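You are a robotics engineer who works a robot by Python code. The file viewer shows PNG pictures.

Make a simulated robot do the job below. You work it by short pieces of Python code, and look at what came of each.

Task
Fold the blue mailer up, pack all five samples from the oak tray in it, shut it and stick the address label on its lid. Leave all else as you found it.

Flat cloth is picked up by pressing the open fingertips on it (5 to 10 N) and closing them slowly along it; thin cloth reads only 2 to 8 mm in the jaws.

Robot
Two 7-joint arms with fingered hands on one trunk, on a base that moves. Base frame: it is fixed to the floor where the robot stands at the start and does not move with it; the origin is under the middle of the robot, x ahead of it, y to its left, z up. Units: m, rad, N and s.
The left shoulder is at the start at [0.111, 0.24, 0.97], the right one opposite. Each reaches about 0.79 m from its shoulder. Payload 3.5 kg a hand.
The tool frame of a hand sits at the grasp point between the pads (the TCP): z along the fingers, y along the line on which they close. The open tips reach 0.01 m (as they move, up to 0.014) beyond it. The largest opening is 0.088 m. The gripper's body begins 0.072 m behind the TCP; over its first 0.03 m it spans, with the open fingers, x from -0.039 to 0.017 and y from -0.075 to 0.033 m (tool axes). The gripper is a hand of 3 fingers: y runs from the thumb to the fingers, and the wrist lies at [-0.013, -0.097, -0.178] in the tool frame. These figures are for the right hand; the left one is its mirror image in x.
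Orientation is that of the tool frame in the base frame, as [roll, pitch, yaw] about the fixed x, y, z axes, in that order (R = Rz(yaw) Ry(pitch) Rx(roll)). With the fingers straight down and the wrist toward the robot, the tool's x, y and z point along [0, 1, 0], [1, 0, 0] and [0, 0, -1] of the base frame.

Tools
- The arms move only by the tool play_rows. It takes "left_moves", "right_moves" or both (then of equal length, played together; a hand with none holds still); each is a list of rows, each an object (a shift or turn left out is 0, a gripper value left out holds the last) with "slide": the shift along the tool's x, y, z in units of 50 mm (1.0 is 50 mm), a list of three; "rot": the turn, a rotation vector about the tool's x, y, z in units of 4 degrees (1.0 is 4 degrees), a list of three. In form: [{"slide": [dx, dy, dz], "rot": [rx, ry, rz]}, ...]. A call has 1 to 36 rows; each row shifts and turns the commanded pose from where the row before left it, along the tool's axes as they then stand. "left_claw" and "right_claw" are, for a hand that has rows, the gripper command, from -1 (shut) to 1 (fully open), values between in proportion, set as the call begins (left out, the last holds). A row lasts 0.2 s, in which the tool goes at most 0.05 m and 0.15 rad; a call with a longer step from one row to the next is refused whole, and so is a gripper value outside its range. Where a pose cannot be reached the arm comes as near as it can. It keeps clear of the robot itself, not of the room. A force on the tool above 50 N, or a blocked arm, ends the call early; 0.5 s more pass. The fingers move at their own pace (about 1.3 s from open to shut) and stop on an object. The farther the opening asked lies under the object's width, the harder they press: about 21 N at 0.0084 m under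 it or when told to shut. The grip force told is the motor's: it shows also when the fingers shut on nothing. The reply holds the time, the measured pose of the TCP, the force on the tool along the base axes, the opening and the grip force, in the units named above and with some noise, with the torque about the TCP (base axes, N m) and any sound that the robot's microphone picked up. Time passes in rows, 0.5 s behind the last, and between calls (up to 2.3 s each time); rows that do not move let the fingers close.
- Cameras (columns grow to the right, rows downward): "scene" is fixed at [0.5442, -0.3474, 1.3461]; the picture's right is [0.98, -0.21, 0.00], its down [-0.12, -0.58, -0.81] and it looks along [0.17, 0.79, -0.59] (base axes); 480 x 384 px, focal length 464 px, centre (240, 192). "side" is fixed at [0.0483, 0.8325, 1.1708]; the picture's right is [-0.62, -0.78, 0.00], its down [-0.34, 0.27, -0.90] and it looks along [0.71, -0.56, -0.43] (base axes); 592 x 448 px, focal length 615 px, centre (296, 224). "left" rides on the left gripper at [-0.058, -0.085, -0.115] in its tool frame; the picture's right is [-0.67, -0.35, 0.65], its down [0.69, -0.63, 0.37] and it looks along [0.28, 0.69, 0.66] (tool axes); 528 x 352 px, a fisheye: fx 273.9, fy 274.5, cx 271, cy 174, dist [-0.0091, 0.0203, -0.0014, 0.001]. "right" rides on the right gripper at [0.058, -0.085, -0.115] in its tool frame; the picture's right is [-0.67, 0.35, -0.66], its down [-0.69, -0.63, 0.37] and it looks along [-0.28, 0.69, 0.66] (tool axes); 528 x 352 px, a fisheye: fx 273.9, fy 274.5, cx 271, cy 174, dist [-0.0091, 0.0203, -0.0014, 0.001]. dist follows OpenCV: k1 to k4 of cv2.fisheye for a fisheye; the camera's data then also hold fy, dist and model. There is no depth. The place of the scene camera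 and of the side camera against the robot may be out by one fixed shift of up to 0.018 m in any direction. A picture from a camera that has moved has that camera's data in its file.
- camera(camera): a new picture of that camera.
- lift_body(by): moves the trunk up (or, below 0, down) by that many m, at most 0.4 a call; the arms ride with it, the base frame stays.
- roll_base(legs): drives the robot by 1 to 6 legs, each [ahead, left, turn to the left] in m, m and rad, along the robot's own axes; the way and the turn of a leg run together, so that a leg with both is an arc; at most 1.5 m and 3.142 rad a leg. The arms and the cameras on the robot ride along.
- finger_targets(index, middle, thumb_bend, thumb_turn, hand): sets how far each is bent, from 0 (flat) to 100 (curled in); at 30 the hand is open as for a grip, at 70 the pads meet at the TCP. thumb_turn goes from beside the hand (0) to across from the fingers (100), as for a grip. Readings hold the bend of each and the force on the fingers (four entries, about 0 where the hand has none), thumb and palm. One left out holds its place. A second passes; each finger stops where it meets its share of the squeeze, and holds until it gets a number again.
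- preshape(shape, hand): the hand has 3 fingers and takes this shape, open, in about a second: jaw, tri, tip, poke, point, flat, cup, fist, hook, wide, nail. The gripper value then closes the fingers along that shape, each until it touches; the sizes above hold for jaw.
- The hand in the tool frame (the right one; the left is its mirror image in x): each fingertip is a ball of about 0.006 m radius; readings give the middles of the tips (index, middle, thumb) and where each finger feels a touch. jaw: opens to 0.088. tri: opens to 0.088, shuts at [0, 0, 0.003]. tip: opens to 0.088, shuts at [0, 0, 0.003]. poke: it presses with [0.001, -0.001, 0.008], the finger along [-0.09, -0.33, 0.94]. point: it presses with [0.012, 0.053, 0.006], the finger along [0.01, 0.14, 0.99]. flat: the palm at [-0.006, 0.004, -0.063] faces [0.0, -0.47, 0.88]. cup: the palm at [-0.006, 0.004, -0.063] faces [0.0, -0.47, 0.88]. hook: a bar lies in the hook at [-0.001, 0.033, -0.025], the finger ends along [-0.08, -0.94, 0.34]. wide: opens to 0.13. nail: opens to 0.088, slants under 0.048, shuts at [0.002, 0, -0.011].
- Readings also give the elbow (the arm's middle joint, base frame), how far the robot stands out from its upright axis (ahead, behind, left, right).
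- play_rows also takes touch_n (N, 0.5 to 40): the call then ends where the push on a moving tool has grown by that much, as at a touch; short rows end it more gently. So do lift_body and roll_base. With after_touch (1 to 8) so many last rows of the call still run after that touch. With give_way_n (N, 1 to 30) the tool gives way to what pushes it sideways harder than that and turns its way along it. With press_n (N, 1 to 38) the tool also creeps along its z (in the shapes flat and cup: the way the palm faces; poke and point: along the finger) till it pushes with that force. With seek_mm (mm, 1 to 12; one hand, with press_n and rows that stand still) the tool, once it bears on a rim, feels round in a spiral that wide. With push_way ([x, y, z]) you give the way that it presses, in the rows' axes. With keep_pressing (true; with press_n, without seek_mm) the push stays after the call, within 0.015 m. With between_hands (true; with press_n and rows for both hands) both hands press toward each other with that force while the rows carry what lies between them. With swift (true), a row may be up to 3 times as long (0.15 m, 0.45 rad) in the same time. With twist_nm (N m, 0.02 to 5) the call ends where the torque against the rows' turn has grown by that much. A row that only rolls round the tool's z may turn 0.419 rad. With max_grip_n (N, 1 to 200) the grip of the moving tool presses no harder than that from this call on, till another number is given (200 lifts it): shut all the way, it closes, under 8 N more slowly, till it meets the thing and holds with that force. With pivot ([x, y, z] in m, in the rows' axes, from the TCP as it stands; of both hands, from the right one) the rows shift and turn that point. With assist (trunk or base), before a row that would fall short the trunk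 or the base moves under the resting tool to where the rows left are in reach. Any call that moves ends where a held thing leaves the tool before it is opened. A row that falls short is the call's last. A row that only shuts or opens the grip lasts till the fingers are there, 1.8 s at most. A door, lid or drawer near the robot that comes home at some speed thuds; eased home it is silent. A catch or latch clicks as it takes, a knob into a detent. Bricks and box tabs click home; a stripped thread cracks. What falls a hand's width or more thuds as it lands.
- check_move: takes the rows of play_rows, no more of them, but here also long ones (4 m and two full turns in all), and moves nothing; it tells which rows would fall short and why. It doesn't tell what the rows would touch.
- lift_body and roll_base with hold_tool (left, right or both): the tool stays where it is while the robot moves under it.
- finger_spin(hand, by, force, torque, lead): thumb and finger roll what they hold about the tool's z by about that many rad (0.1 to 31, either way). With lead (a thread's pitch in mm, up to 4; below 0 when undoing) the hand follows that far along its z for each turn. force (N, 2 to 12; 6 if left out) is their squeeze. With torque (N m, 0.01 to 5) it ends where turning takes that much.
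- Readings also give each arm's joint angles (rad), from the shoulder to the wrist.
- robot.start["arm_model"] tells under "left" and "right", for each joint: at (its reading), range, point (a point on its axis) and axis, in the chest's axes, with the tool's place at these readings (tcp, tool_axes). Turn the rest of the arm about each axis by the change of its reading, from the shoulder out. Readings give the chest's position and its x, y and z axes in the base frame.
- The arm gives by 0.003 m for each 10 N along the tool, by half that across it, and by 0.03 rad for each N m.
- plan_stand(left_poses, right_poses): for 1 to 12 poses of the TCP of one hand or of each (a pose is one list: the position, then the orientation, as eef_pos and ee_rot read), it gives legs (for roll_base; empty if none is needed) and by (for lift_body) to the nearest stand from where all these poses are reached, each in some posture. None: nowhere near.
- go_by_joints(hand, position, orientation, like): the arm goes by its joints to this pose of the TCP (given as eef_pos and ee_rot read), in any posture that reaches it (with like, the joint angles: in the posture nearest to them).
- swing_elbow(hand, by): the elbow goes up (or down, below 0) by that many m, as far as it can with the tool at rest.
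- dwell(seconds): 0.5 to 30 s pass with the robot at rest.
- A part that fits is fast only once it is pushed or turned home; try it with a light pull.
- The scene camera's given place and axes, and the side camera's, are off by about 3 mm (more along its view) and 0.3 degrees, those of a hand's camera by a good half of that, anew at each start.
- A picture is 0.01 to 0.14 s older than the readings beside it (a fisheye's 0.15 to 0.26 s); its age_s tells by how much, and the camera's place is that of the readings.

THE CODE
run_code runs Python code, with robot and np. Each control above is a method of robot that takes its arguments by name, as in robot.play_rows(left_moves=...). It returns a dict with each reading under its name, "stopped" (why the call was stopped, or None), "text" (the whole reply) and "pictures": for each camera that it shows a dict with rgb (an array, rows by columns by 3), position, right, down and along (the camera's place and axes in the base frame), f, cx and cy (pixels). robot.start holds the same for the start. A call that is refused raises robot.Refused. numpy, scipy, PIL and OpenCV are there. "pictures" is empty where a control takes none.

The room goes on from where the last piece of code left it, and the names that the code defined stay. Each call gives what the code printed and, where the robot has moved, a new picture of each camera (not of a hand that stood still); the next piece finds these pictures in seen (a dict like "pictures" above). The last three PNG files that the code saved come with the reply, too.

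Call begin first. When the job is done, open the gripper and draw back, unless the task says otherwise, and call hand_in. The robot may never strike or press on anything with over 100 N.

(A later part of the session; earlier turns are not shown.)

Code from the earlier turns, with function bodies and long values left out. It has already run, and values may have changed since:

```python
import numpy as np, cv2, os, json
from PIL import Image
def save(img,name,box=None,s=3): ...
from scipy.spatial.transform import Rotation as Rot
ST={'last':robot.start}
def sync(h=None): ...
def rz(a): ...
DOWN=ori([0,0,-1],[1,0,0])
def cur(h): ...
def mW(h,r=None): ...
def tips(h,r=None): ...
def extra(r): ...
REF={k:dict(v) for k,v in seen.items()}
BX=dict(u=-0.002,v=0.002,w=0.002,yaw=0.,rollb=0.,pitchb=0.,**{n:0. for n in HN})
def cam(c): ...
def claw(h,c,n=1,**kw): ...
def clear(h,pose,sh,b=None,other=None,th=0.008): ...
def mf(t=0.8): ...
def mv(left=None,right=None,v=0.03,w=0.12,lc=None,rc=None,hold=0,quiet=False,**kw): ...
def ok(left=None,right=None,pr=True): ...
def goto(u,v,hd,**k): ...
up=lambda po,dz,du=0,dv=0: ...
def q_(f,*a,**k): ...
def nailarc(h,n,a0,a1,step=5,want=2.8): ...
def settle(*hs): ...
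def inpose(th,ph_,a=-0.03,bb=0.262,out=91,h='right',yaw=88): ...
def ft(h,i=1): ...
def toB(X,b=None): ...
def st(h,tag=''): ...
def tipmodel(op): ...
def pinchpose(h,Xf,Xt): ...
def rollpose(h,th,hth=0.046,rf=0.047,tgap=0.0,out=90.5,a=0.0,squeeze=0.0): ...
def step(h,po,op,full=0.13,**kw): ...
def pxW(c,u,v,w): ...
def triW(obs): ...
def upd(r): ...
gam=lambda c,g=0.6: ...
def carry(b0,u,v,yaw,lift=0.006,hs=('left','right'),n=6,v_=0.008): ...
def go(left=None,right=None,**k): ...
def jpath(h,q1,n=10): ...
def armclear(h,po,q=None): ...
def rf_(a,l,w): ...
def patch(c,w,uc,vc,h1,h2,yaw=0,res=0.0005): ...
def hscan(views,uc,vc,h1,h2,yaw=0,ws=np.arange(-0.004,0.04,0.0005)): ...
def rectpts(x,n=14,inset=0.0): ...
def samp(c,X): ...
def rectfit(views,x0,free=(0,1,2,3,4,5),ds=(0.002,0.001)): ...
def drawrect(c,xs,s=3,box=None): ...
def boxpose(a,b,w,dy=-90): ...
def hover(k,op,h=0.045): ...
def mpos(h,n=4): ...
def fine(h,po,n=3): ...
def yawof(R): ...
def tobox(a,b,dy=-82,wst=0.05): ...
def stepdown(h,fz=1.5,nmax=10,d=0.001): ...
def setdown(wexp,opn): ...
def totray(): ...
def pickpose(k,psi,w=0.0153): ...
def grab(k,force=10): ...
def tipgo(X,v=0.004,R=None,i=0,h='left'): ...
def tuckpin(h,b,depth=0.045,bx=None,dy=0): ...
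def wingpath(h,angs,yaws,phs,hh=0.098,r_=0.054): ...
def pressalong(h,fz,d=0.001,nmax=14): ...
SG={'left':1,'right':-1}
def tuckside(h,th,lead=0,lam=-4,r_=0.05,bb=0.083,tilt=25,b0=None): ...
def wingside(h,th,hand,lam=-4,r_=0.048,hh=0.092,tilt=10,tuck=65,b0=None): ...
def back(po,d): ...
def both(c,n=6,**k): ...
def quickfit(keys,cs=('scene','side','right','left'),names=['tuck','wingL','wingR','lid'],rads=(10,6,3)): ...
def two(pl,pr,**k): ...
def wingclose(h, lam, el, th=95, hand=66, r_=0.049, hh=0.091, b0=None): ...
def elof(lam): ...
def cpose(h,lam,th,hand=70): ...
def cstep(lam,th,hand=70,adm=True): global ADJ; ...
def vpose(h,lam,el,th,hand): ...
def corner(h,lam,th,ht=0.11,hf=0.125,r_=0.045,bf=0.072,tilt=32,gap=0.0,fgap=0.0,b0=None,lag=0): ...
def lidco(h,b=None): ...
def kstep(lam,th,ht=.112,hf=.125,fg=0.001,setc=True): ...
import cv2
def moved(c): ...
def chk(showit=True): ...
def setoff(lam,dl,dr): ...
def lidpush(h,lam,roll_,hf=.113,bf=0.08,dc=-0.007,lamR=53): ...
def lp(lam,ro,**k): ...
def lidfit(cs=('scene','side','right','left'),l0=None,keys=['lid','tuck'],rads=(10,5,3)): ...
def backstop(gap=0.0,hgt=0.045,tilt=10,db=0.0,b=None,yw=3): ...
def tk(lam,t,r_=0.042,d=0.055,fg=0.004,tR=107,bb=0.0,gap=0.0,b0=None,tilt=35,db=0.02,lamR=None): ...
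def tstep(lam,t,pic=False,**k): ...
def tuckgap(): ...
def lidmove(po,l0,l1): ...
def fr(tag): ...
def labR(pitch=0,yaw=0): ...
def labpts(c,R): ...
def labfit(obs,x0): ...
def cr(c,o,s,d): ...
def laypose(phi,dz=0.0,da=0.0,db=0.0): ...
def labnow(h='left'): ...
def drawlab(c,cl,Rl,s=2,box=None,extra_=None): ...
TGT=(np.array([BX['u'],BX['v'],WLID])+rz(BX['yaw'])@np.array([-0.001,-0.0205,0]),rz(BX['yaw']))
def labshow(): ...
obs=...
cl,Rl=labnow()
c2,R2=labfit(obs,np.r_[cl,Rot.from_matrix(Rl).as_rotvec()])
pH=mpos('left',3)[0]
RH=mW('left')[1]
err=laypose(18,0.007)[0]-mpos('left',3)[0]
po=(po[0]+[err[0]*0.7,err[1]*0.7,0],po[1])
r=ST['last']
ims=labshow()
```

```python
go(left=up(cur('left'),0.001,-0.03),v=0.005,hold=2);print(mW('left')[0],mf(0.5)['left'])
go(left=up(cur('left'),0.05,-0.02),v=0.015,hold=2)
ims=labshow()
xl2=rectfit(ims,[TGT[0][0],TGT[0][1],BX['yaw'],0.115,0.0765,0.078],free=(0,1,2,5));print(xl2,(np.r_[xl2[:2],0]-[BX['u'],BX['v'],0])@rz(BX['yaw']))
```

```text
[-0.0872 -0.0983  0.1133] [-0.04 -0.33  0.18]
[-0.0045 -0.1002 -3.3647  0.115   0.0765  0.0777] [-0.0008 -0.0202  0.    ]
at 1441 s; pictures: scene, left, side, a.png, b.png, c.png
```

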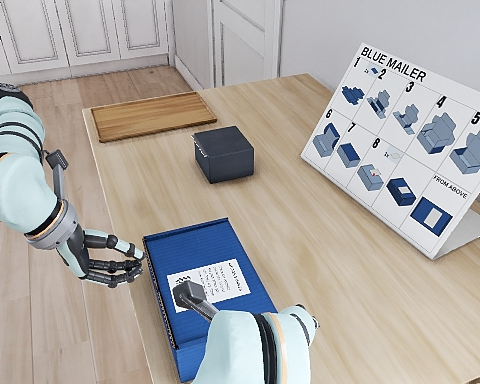

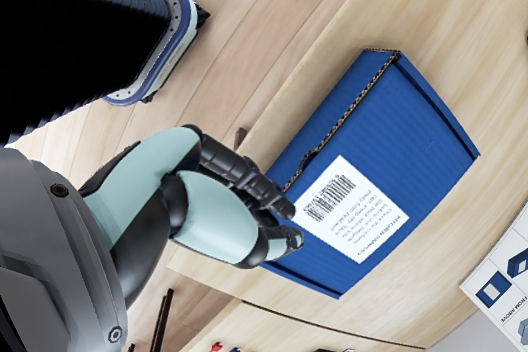

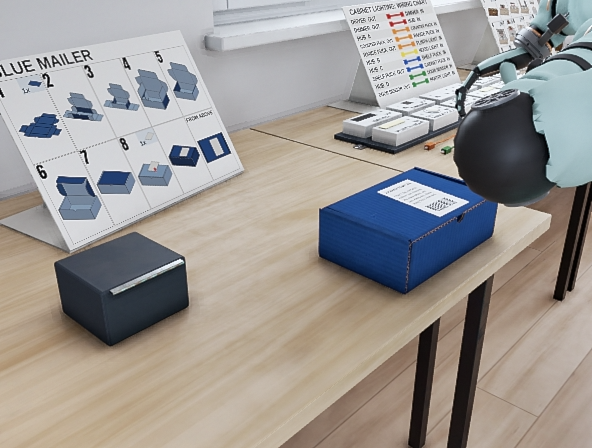

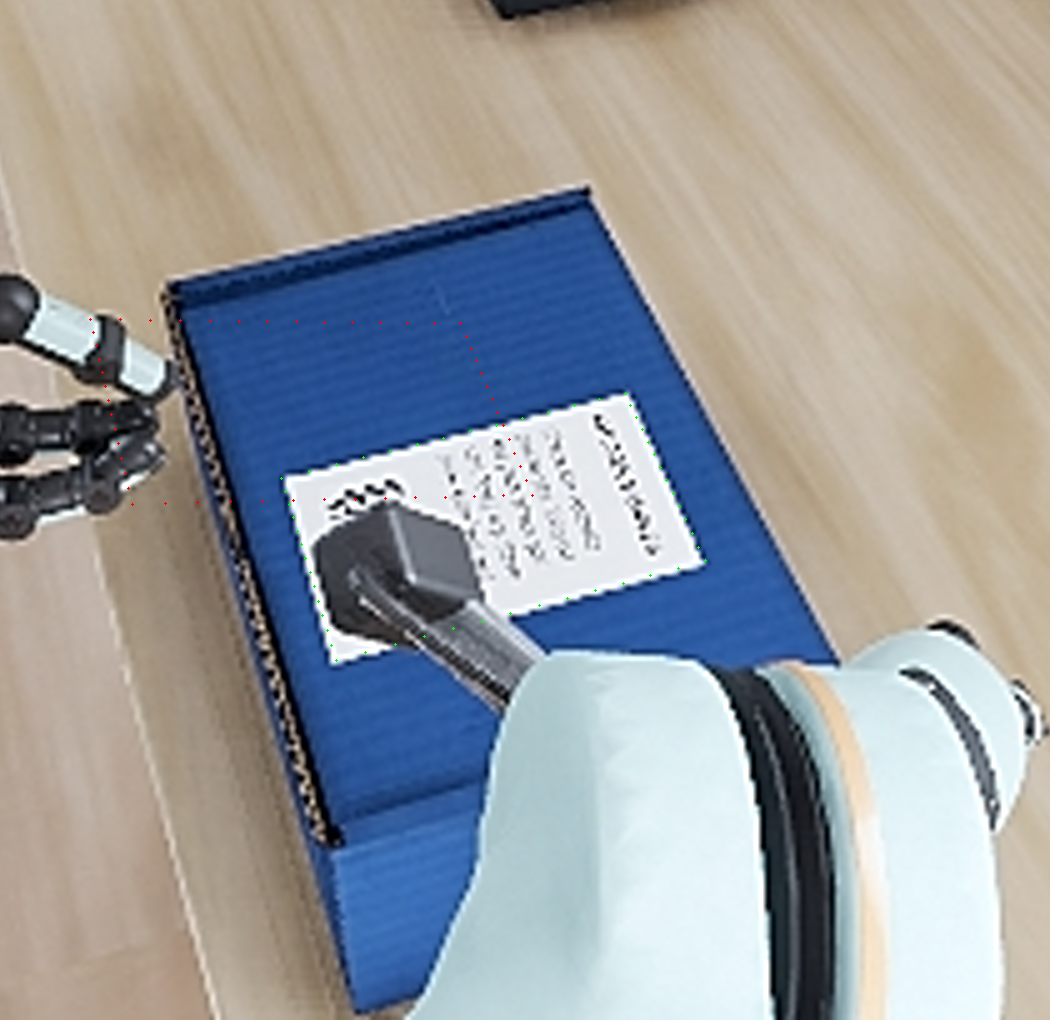

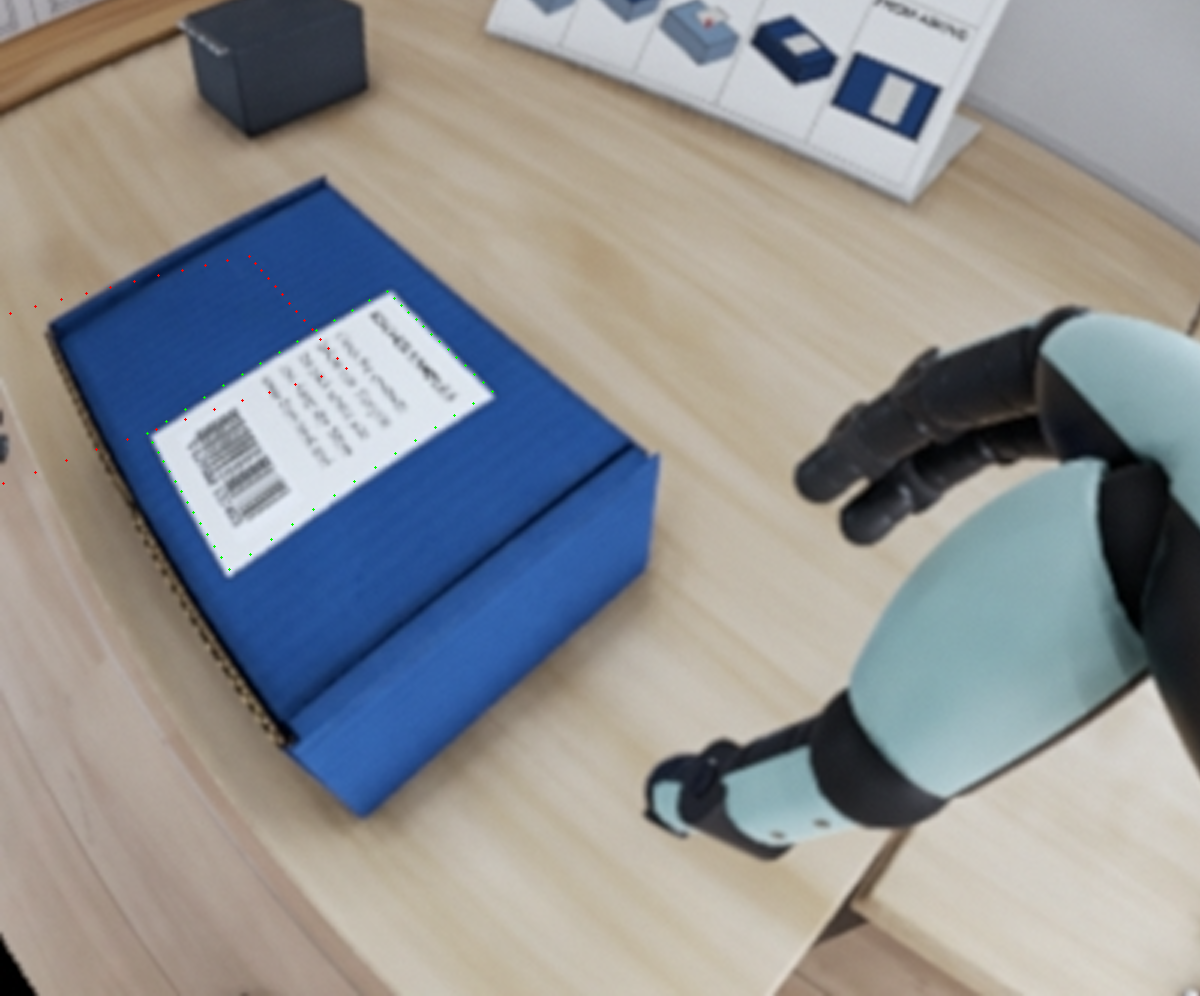

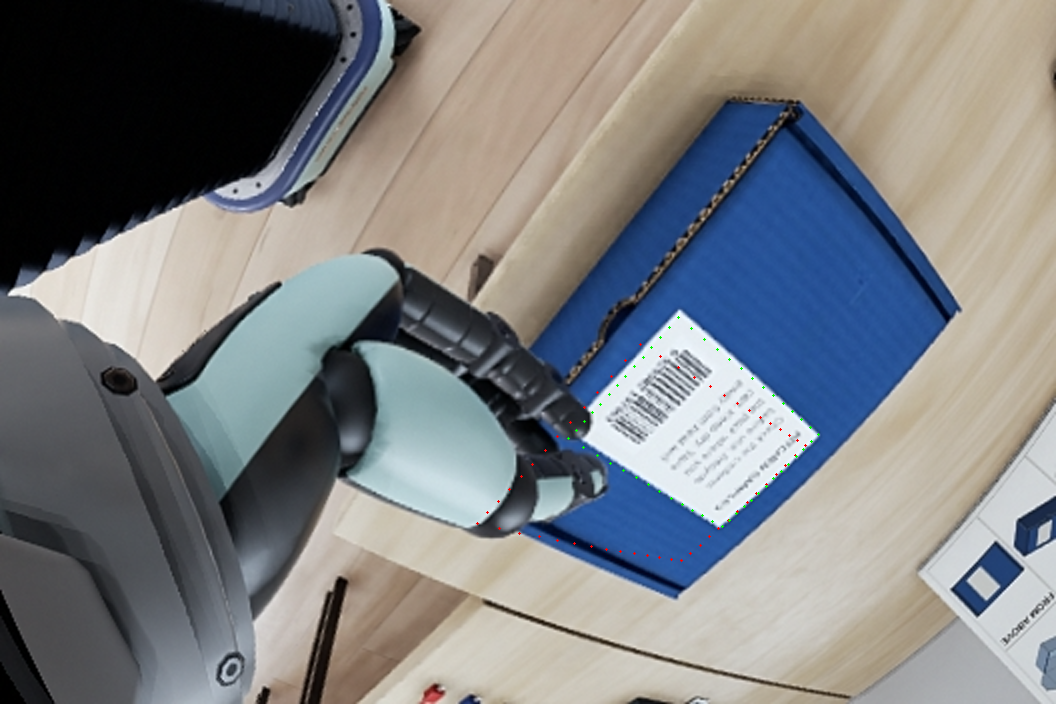

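```python
go(left=up(cur('left'),0.08,0.04,0.25),lc=0.0,v=0.03,max_grip_n=200)
RP=rz(45)@DOWN
def presspose(a,b,dz=0.0): return (np.array([xl2[0],xl2[1],0.078+0.009+dz])+rz(xl2[2])@np.array([a,b,0]),RP)
pts=[(0,0),(0.042,0.024),(0.042,-0.024),(-0.042,-0.024),(-0.042,0.024)]
print(ok(right=[presspose(0,0,0.08)]+[presspose(a,b) for a,b in pts]),clear('right',presspose(0,0,0.004),-1.0))
go(right=[up(cur('right'),0.04),presspose(0,0,0.08),presspose(0,0,0.015)],rc=-1.0,max_grip_n=10,v=0.02,hold=2)
go(right=presspose(0,0,0.004),v=0.004,hold=1);print(np.round(tips('right'),4),mf(0.5)['right'])
stepdown('right',fz=1.5,nmax=10,d=0.001)
r=upd(robot.play_rows(right_moves=[{}]*15,press_n=8));print(r['stopped'],r.get('right_mean force'),r['right_ft_force'],r['right_finger forces'],extra(r),np.round(tips('right'),4));sync('right')
ims=[cam(c) for c in('side','right')];save(ims[0]['rgb'],'a.png',(300,110,540,310),4)
go(right=up(cur('right'),0.012),v=0.004)
```

```text
True {'lid': ('index', 0.5)}
[[-0.0059 -0.0921  0.0869]
 [ 0.006  -0.1027  0.0871]
 [-0.0036 -0.0987  0.0881]] [-0.26  0.2   0.06]
touch at [-0.0045 -0.0983  0.0883] [0.64 0.65 2.38] [0.0, 0.1, 0.0, 0.1, 0.0, 0.0]
None [0.89, 1.22, 7.73] [0.5, 0.6, 8.3] [13.4, 0.0, 0.0, 0.1, 0.1, 0.0] [] [[-0.0079 -0.0936  0.085 ]
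 [ 0.0039 -0.1043  0.0852]
 [-0.005  -0.1008  0.0865]]
at 1460 s; pictures: scene, right, left, side, a.png
```

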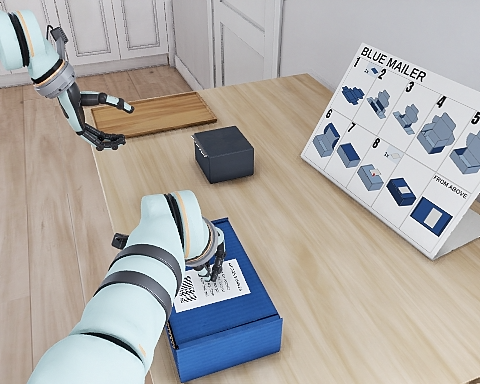

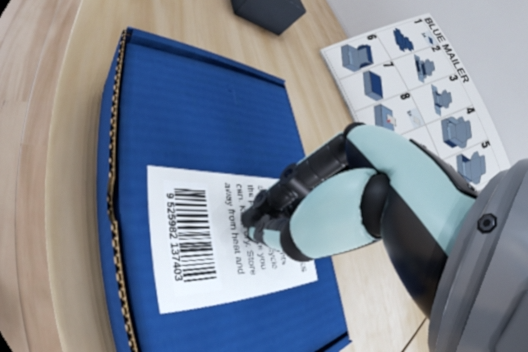

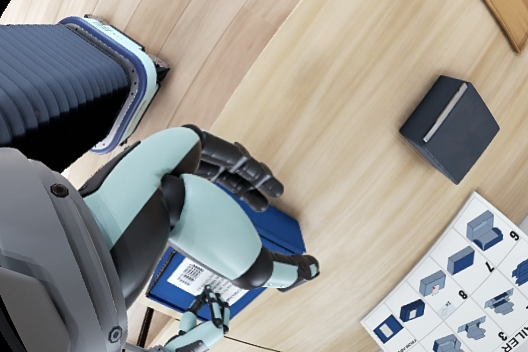

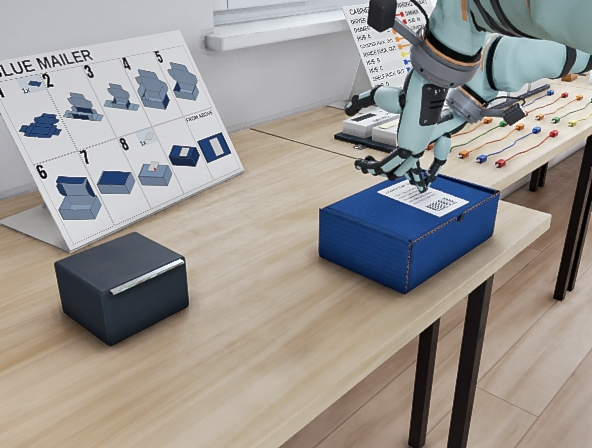

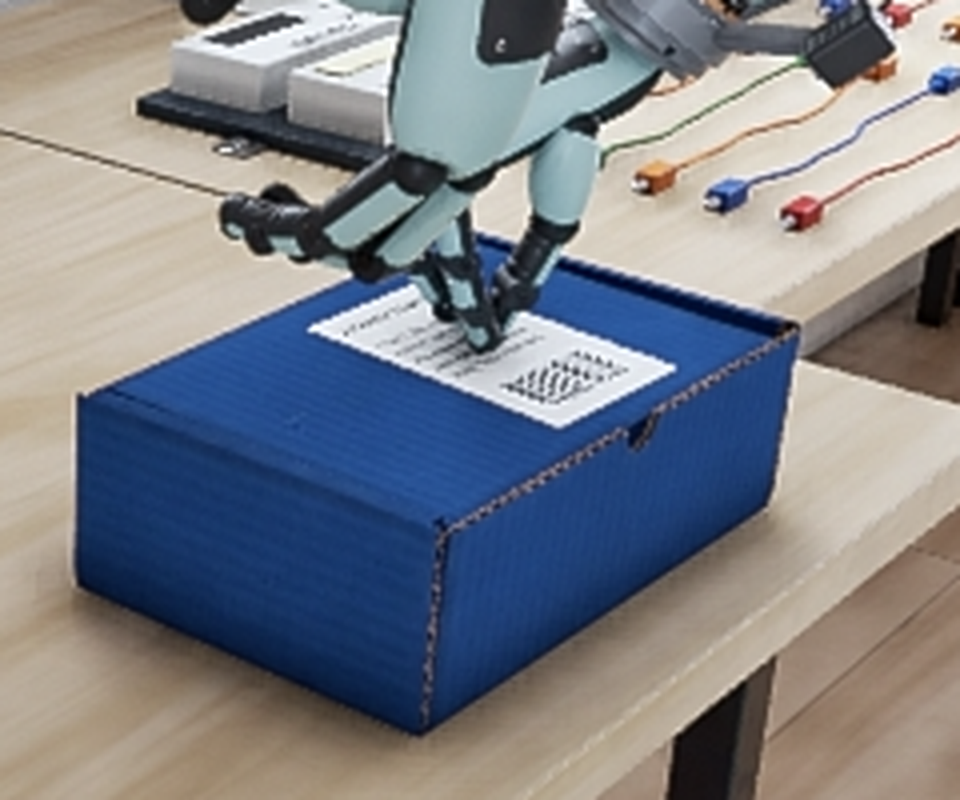

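```python
def pressat(a,b,f=8,n=10):
    go(right=[presspose(a,b,0.012),presspose(a,b,0.004)],v=0.006,hold=1)
    stepdown('right',fz=1.2,nmax=8,d=0.001)
    r=upd(robot.play_rows(right_moves=[{}]*n,press_n=f));print((a,b),r['stopped'],r.get('right_mean force'),extra(r),np.round(tips('right')[0],4));sync('right')
    go(right=up(cur('right'),0.012),v=0.004)
for a,b in [(0.043,0.022),(0.043,0.0),(0.043,-0.022),(0,-0.022),(-0.043,-0.022),(-0.043,0.0),(-0.043,0.022),(0,0.022)]:
    pressat(a,b)
go(right=presspose(0,-0.12,0.07),v=0.015,hold=2)
ims=[cam(c) for c in('scene','side','right')]
xl3=rectfit(ims,xl2,free=(0,1,2,5));print(xl3,moved(ims[1]))
save(ims[1]['rgb'],'a.png',(300,140,520,310),5);save(ims[2]['rgb'],'b.png',(0,0,400,352),3)
```

```text
touch at [ 0.0414 -0.08    0.089 ] [ 1.4  -0.9   5.33] [0.1, 0.1, 0.1, 0.0, 0.0, 0.1]
(0.043, 0.022) None [1.17, -1.38, 7.84] [] [ 0.0379 -0.0764  0.0855]
touch at [ 0.0367 -0.1021  0.0879] [ 1.22 -0.98  4.3 ] [0.0, 0.0, 0.0, 0.0, 0.1, 0.0]
(0.043, 0.0) None [0.65, -0.54, 7.42] [] [ 0.0334 -0.0972  0.0846]
touch at [ 0.0379 -0.1248  0.0896] [-1.05 -0.51  4.59] [0.0, 0.0, 0.1, 0.0, 0.0, 0.0]
(0.043, -0.022) None [0.02, 0.11, 7.31] [] [ 0.0345 -0.1201  0.0863]
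touch at [-0.0048 -0.1215  0.0869] [ 0.73 -0.48  4.33] [0.1, 0.1, 0.0, 0.0, 0.0, 0.0]
(0, -0.022) None [1.21, -0.9, 7.61] [] [-0.0101 -0.1169  0.0846]
touch at [-0.0492 -0.1193  0.0869] [0.2  0.31 1.94] [0.1, 0.0, 0.0, 0.1, 0.0, 0.1]
(-0.043, -0.022) None [1.23, 0.21, 7.1] [] [-0.0535 -0.1152  0.0839]
touch at [-0.047  -0.0991  0.0871] [ 0.33 -0.77  4.48] [0.0, 0.1, 0.0, 0.0, 0.0, 0.0]
(-0.043, 0.0) None [0.47, -1.02, 7.38] [] [-0.0505 -0.0944  0.0828]
touch at [-0.0465 -0.0764  0.0855] [-0.67 -0.15  3.41] [0.0, 0.1, 0.0, 0.0, 0.0, 0.1]
(-0.043, 0.022) None [0.01, -0.39, 7.6] [] [-0.0508 -0.0711  0.0817]
touch at [-0.0031 -0.0792  0.0876] [-0.09 -1.11  1.93] [0.0, 0.0, 0.0, 0.1, 0.0, 0.0]
(0, 0.022) None [0.88, -0.72, 7.14] [] [-0.0075 -0.0742  0.0834]
[-0.0047 -0.1024 -3.1512  0.115   0.0765  0.0799] [([-4.9, -1.8], 0.99), ([-4.3, 1.5], 0.99), ([0.4, -0.8], 1.0)]
at 1515 s; pictures: scene, right, side, a.png, b.png
```

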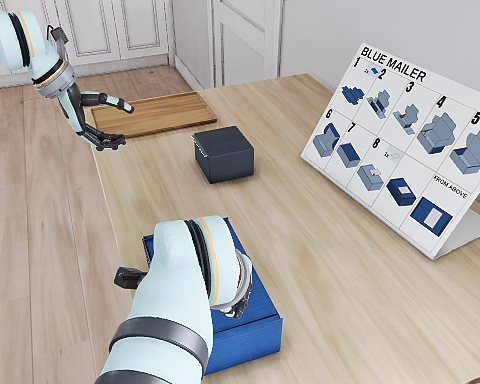

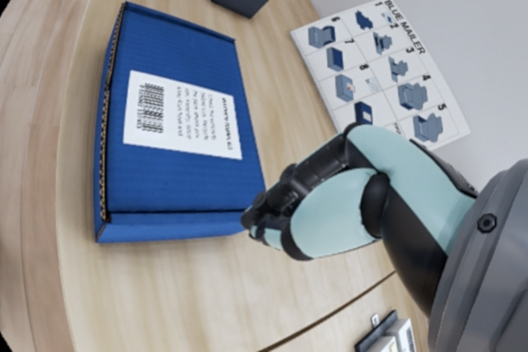

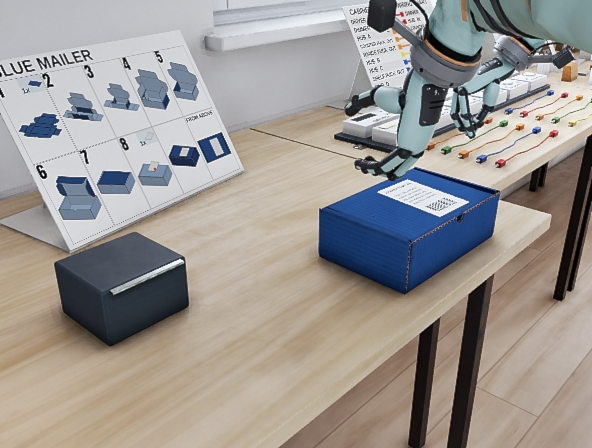

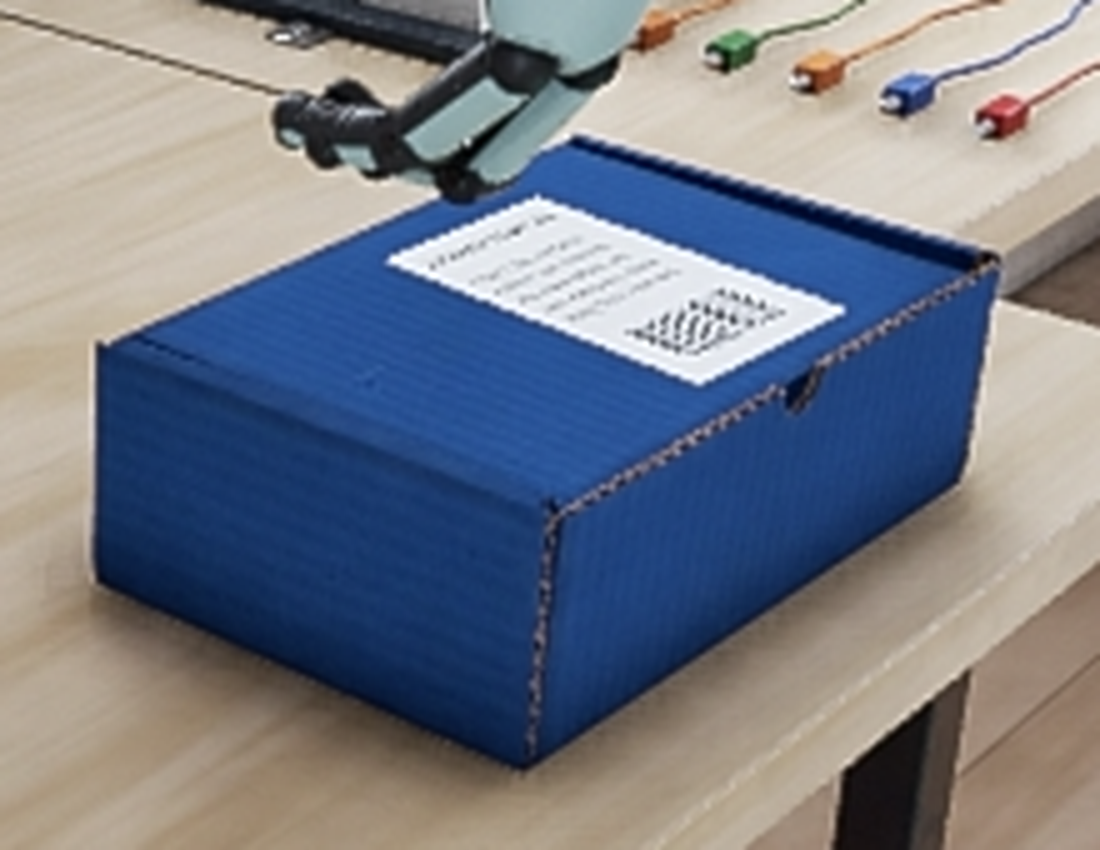

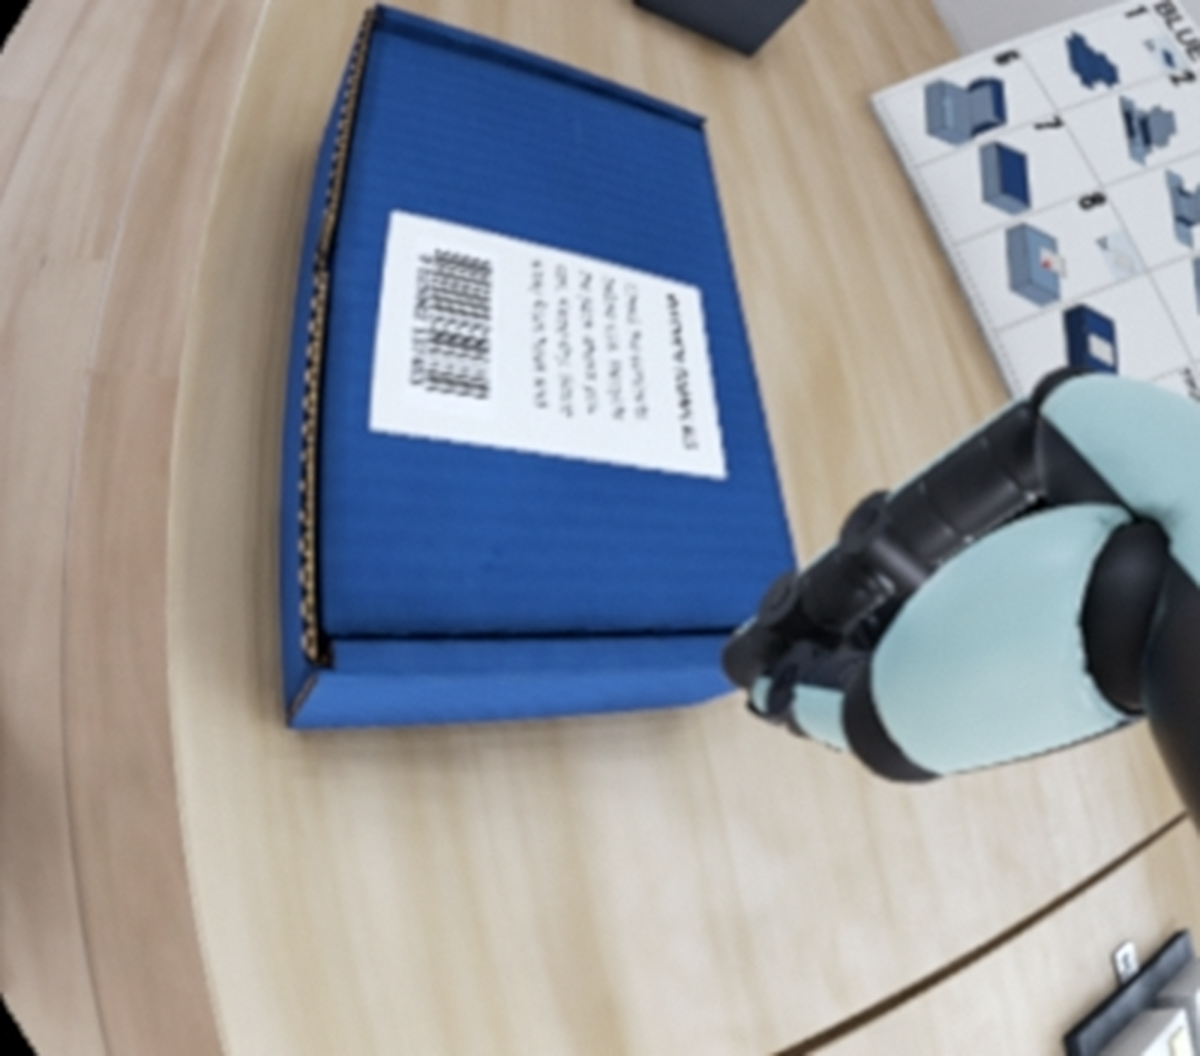

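```python
S1_=cam('side')
def labmoved(c):
    g0=cv2.cvtColor(S1_['rgb'],cv2.COLOR_RGB2GRAY).astype(np.float32);g1=cv2.cvtColor(c['rgb'],cv2.COLOR_RGB2GRAY).astype(np.float32);out=[]
    for (x,y) in [(440,215),(467,202),(380,192)]:
        T=cv2.resize(g0[y-5:y+6,x-6:x+7],None,fx=5,fy=5,interpolation=cv2.INTER_CUBIC);S=cv2.resize(g1[y-15:y+16,x-16:x+17],None,fx=5,fy=5,interpolation=cv2.INTER_CUBIC)
        m=cv2.matchTemplate(S,T,cv2.TM_CCOEFF_NORMED);j,i=np.unravel_index(m.argmax(),m.shape)
        d=pxW(c,x+i/5-10,y+j/5-10,0.079)-pxW(c,x,y,0.079);out.append((np.round(d[:2]*1000,1).tolist(),round(float(m.max()),2)))
    return out
go(right=[presspose(-0.03,-0.058,0.03),presspose(-0.03,-0.058,0.004)],v=0.008,hold=1)
stepdown('right',fz=1.0,nmax=8,d=0.001)
r=upd(robot.play_rows(right_moves=[{}]*5,press_n=2.5));sync('right');print(r.get('right_mean force'))
for k in range(5):
    p,R=cur('right');mv(right=(p+rz(xl2[2])@np.array([0,0.015,0]),R),v=0.0025,press_n=2.5,quiet=True);print(np.round(tips('right')[0],4),mf(0.5)['right'],moved(cam('side'))[0])
go(right=[up(cur('right'),0.015),presspose(0,-0.12,0.07)],v=0.012,hold=2)
ims=[cam(c) for c in('scene','side','right')]
print('label',labmoved(ims[1]),'box',moved(ims[1]))
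save(ims[1]['rgb'],'a.png',(300,140,520,310),5)
```

```text
touch at [-0.0394 -0.156   0.0854] [-0.19  0.2   1.56] [0.0, 0.0, 0.0, 0.0, 0.0, 0.0]
[1.18, -0.11, 2.33]
[-0.0446 -0.1365  0.0816] [ 0.76 -0.85  2.28] ([-4.9, -1.8], 0.99)
[-0.0421 -0.1218  0.0842] [-0.67 -0.87  3.15] ([-4.9, -1.8], 0.99)
[-0.0408 -0.1066  0.0844] [ 0.17 -0.62  1.68] ([-4.9, -1.8], 0.99)
[-0.0411 -0.0903  0.0829] [ 0.   -1.28  2.66] ([-4.9, -1.8], 0.99)
[-0.0398 -0.0735  0.0837] [ 0.04 -0.34  2.37] ([-4.9, -1.8], 0.99)
label [([0.0, 0.0], 1.0), ([0.0, 0.0], 1.0), ([0.0, 0.0], 1.0)] box [([-4.9, -1.8], 0.99), ([-4.0, 1.8], 0.99), ([0.4, -0.8], 1.0)]
at 1535 s; pictures: scene, right, side, a.png
```

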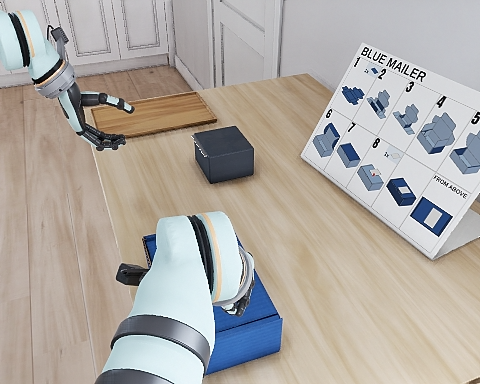

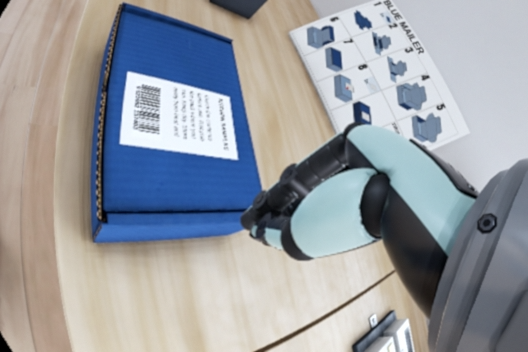

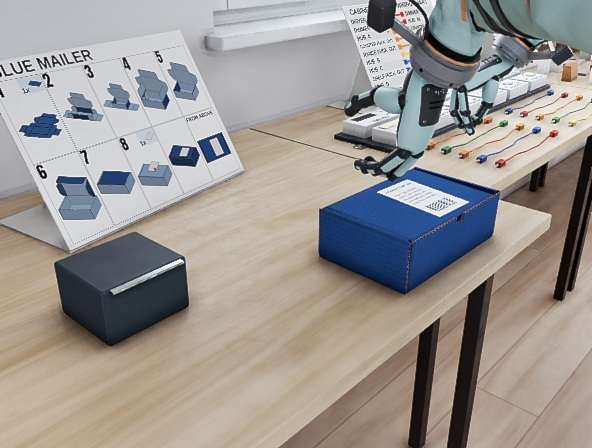

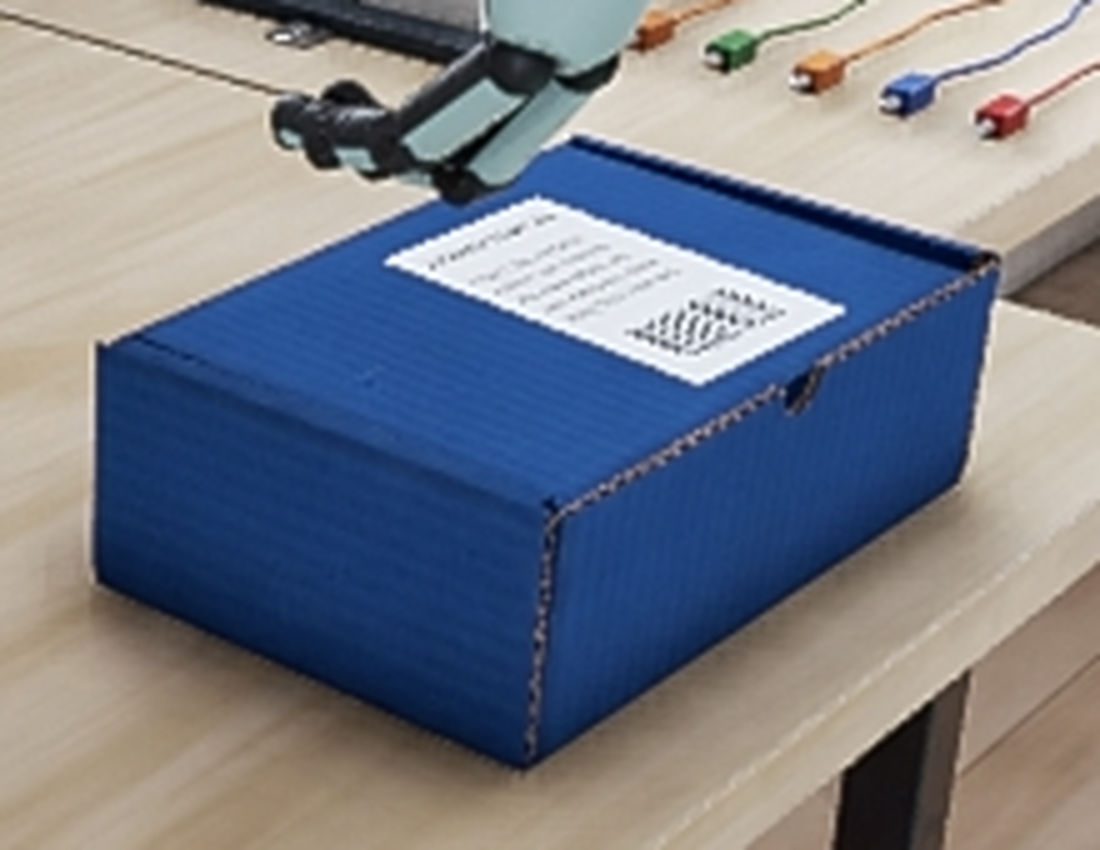

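```python
two(up(cur('left'),0.04,-0.03,0.0),up(cur('right'),0.10,-0.06,-0.10),v=0.03,lc=1.0,rc=1.0,max_grip_n=200,hold=3)
goto(-0.75,-0.10,-4.0)
upd(robot.dwell(seconds=20))
print({h:(np.round(mW(h)[0],3),ST['last'][h+'_grip_width']) for h in SG})
ims=[cam(c) for c in('scene','side')]
print('label',labmoved(ims[1]),'box',moved(ims[1]))
ref=REF if isinstance(REF,dict) else None;print(type(REF),list(REF.keys()) if ref else len(REF))
def rgb(x): return x['rgb'] if isinstance(x,dict) else x
Image.fromarray(np.hstack([rgb(REF['scene']),ims[0]['rgb']])).resize((1440,576)).save('a.png')
Image.fromarray(np.hstack([rgb(REF['side']),ims[1]['rgb']])).resize((1776,672)).save('b.png')
save(ims[0]['rgb'],'c.png',(120,190,320,384),5)
```

```text
base at [-0.7508 -0.095 ] heading -4.0 None []
{'left': (array([-0.254,  0.226,  0.283]), 0.0806), 'right': (array([-0.233, -0.248,  0.258]), 0.0811)}
label [([0.0, 0.0], 1.0), ([0.0, 0.0], 1.0), ([0.2, 0.2], 1.0)] box [([-4.9, -1.8], 0.99), ([-3.5, 1.2], 0.99), ([-1.6, 5.8], 0.93)]
<class 'dict'> ['scene', 'right', 'left', 'side']
at 1561 s; pictures: scene, right, left, side, a.png, b.png, c.png
```

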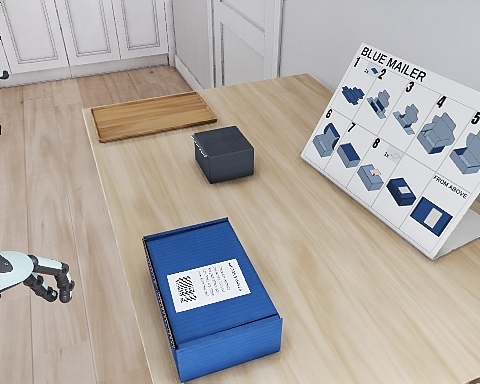

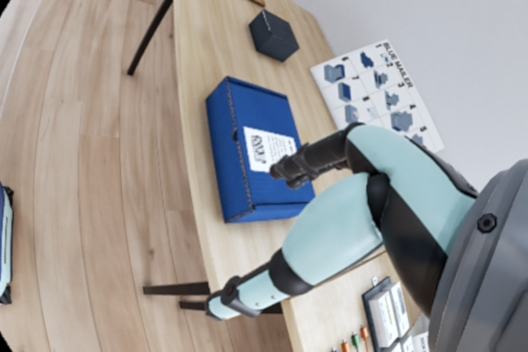

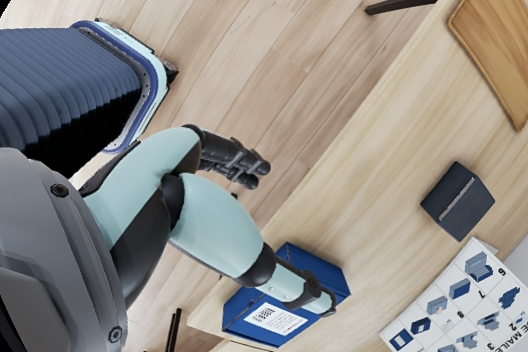

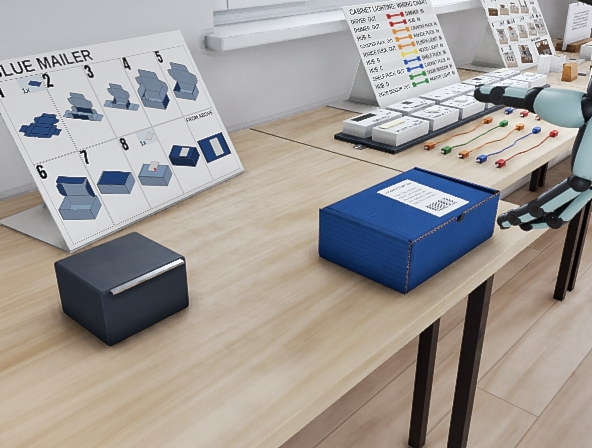

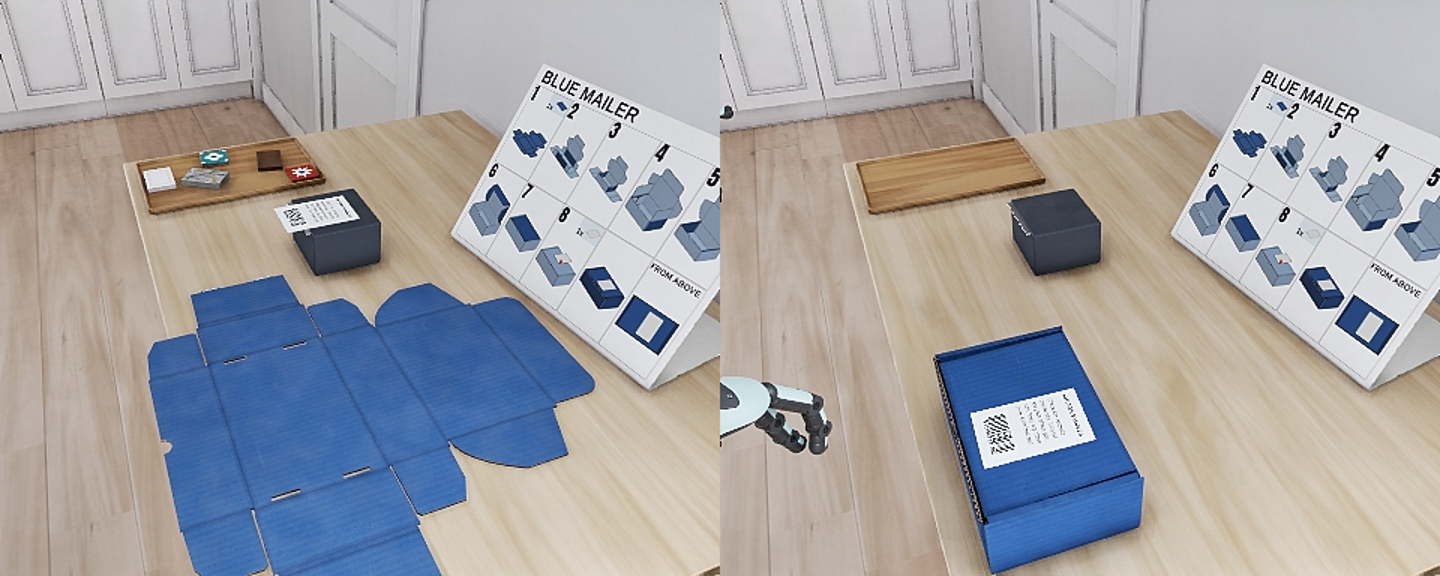

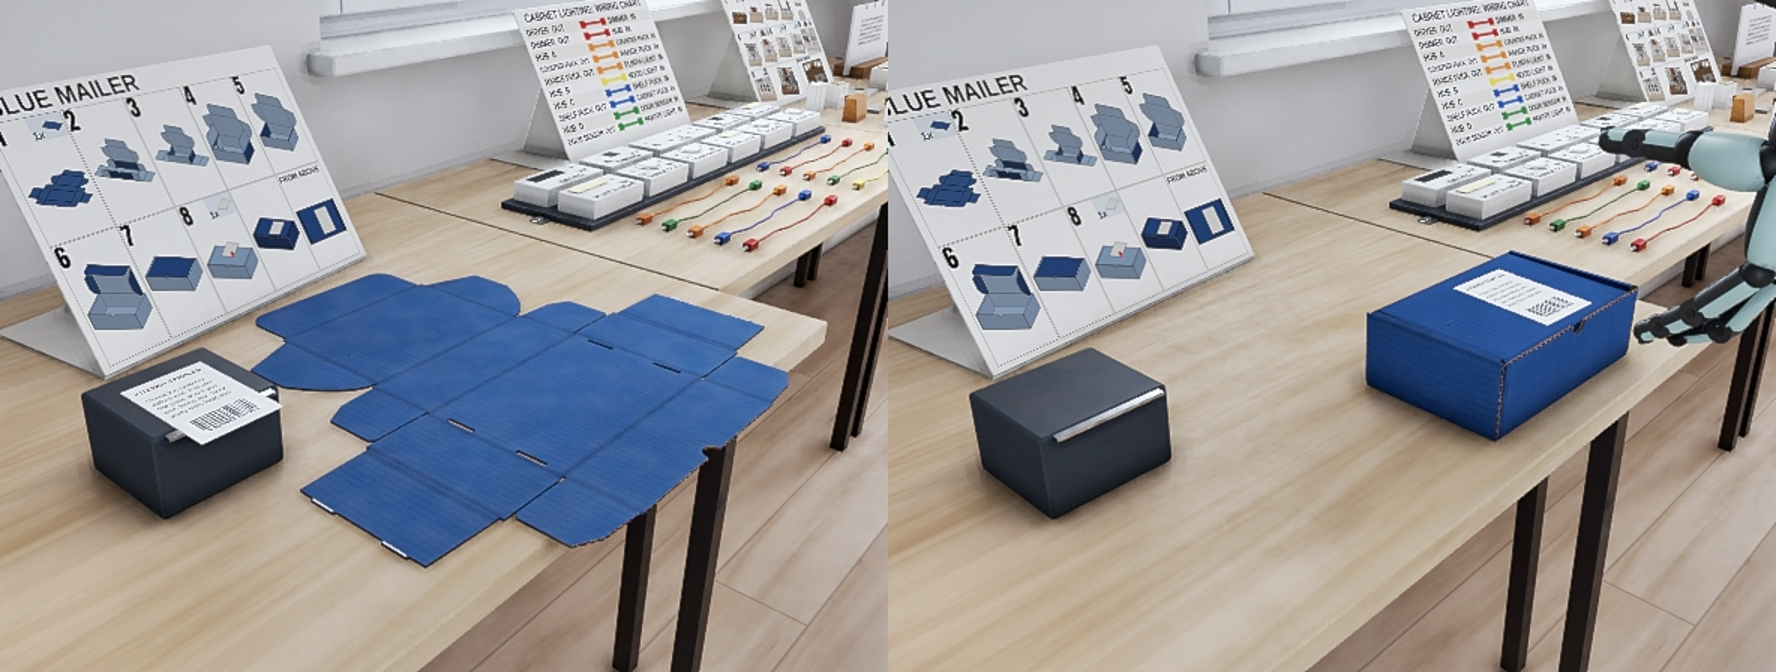

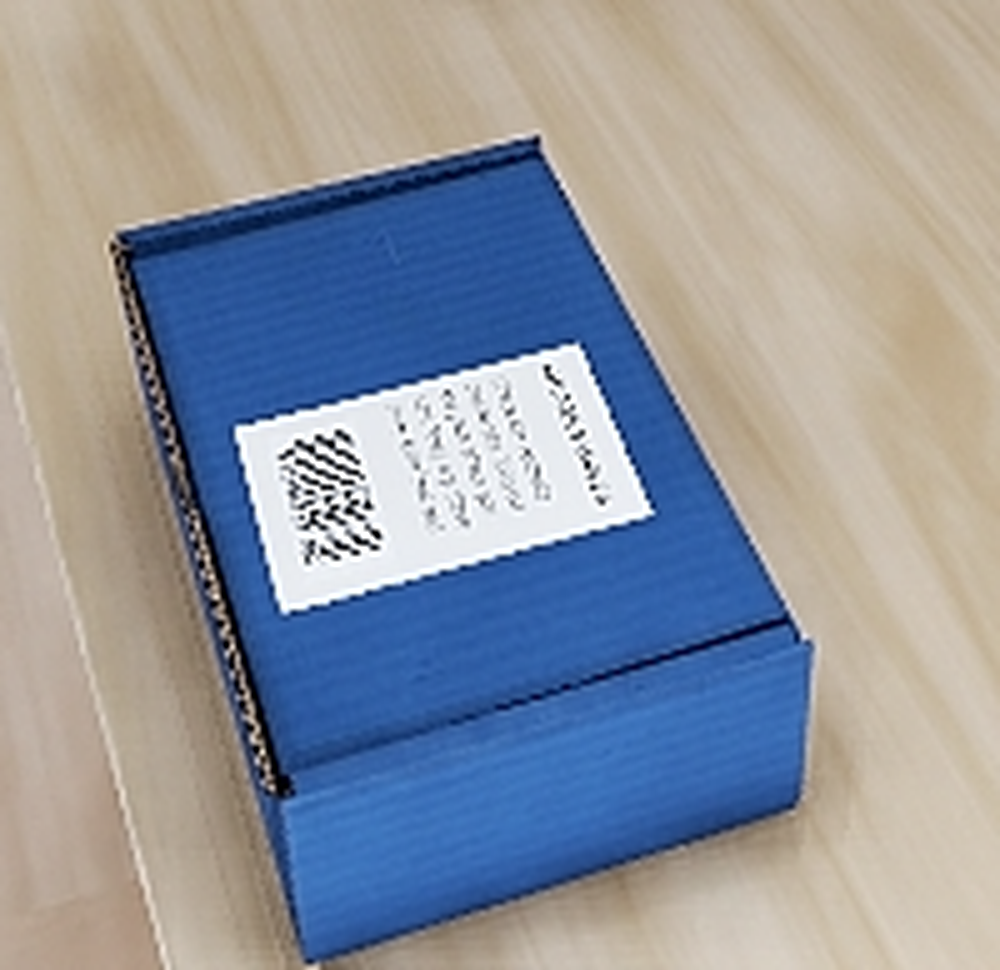

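Request:
hand_in()

```text
Handed in.
```

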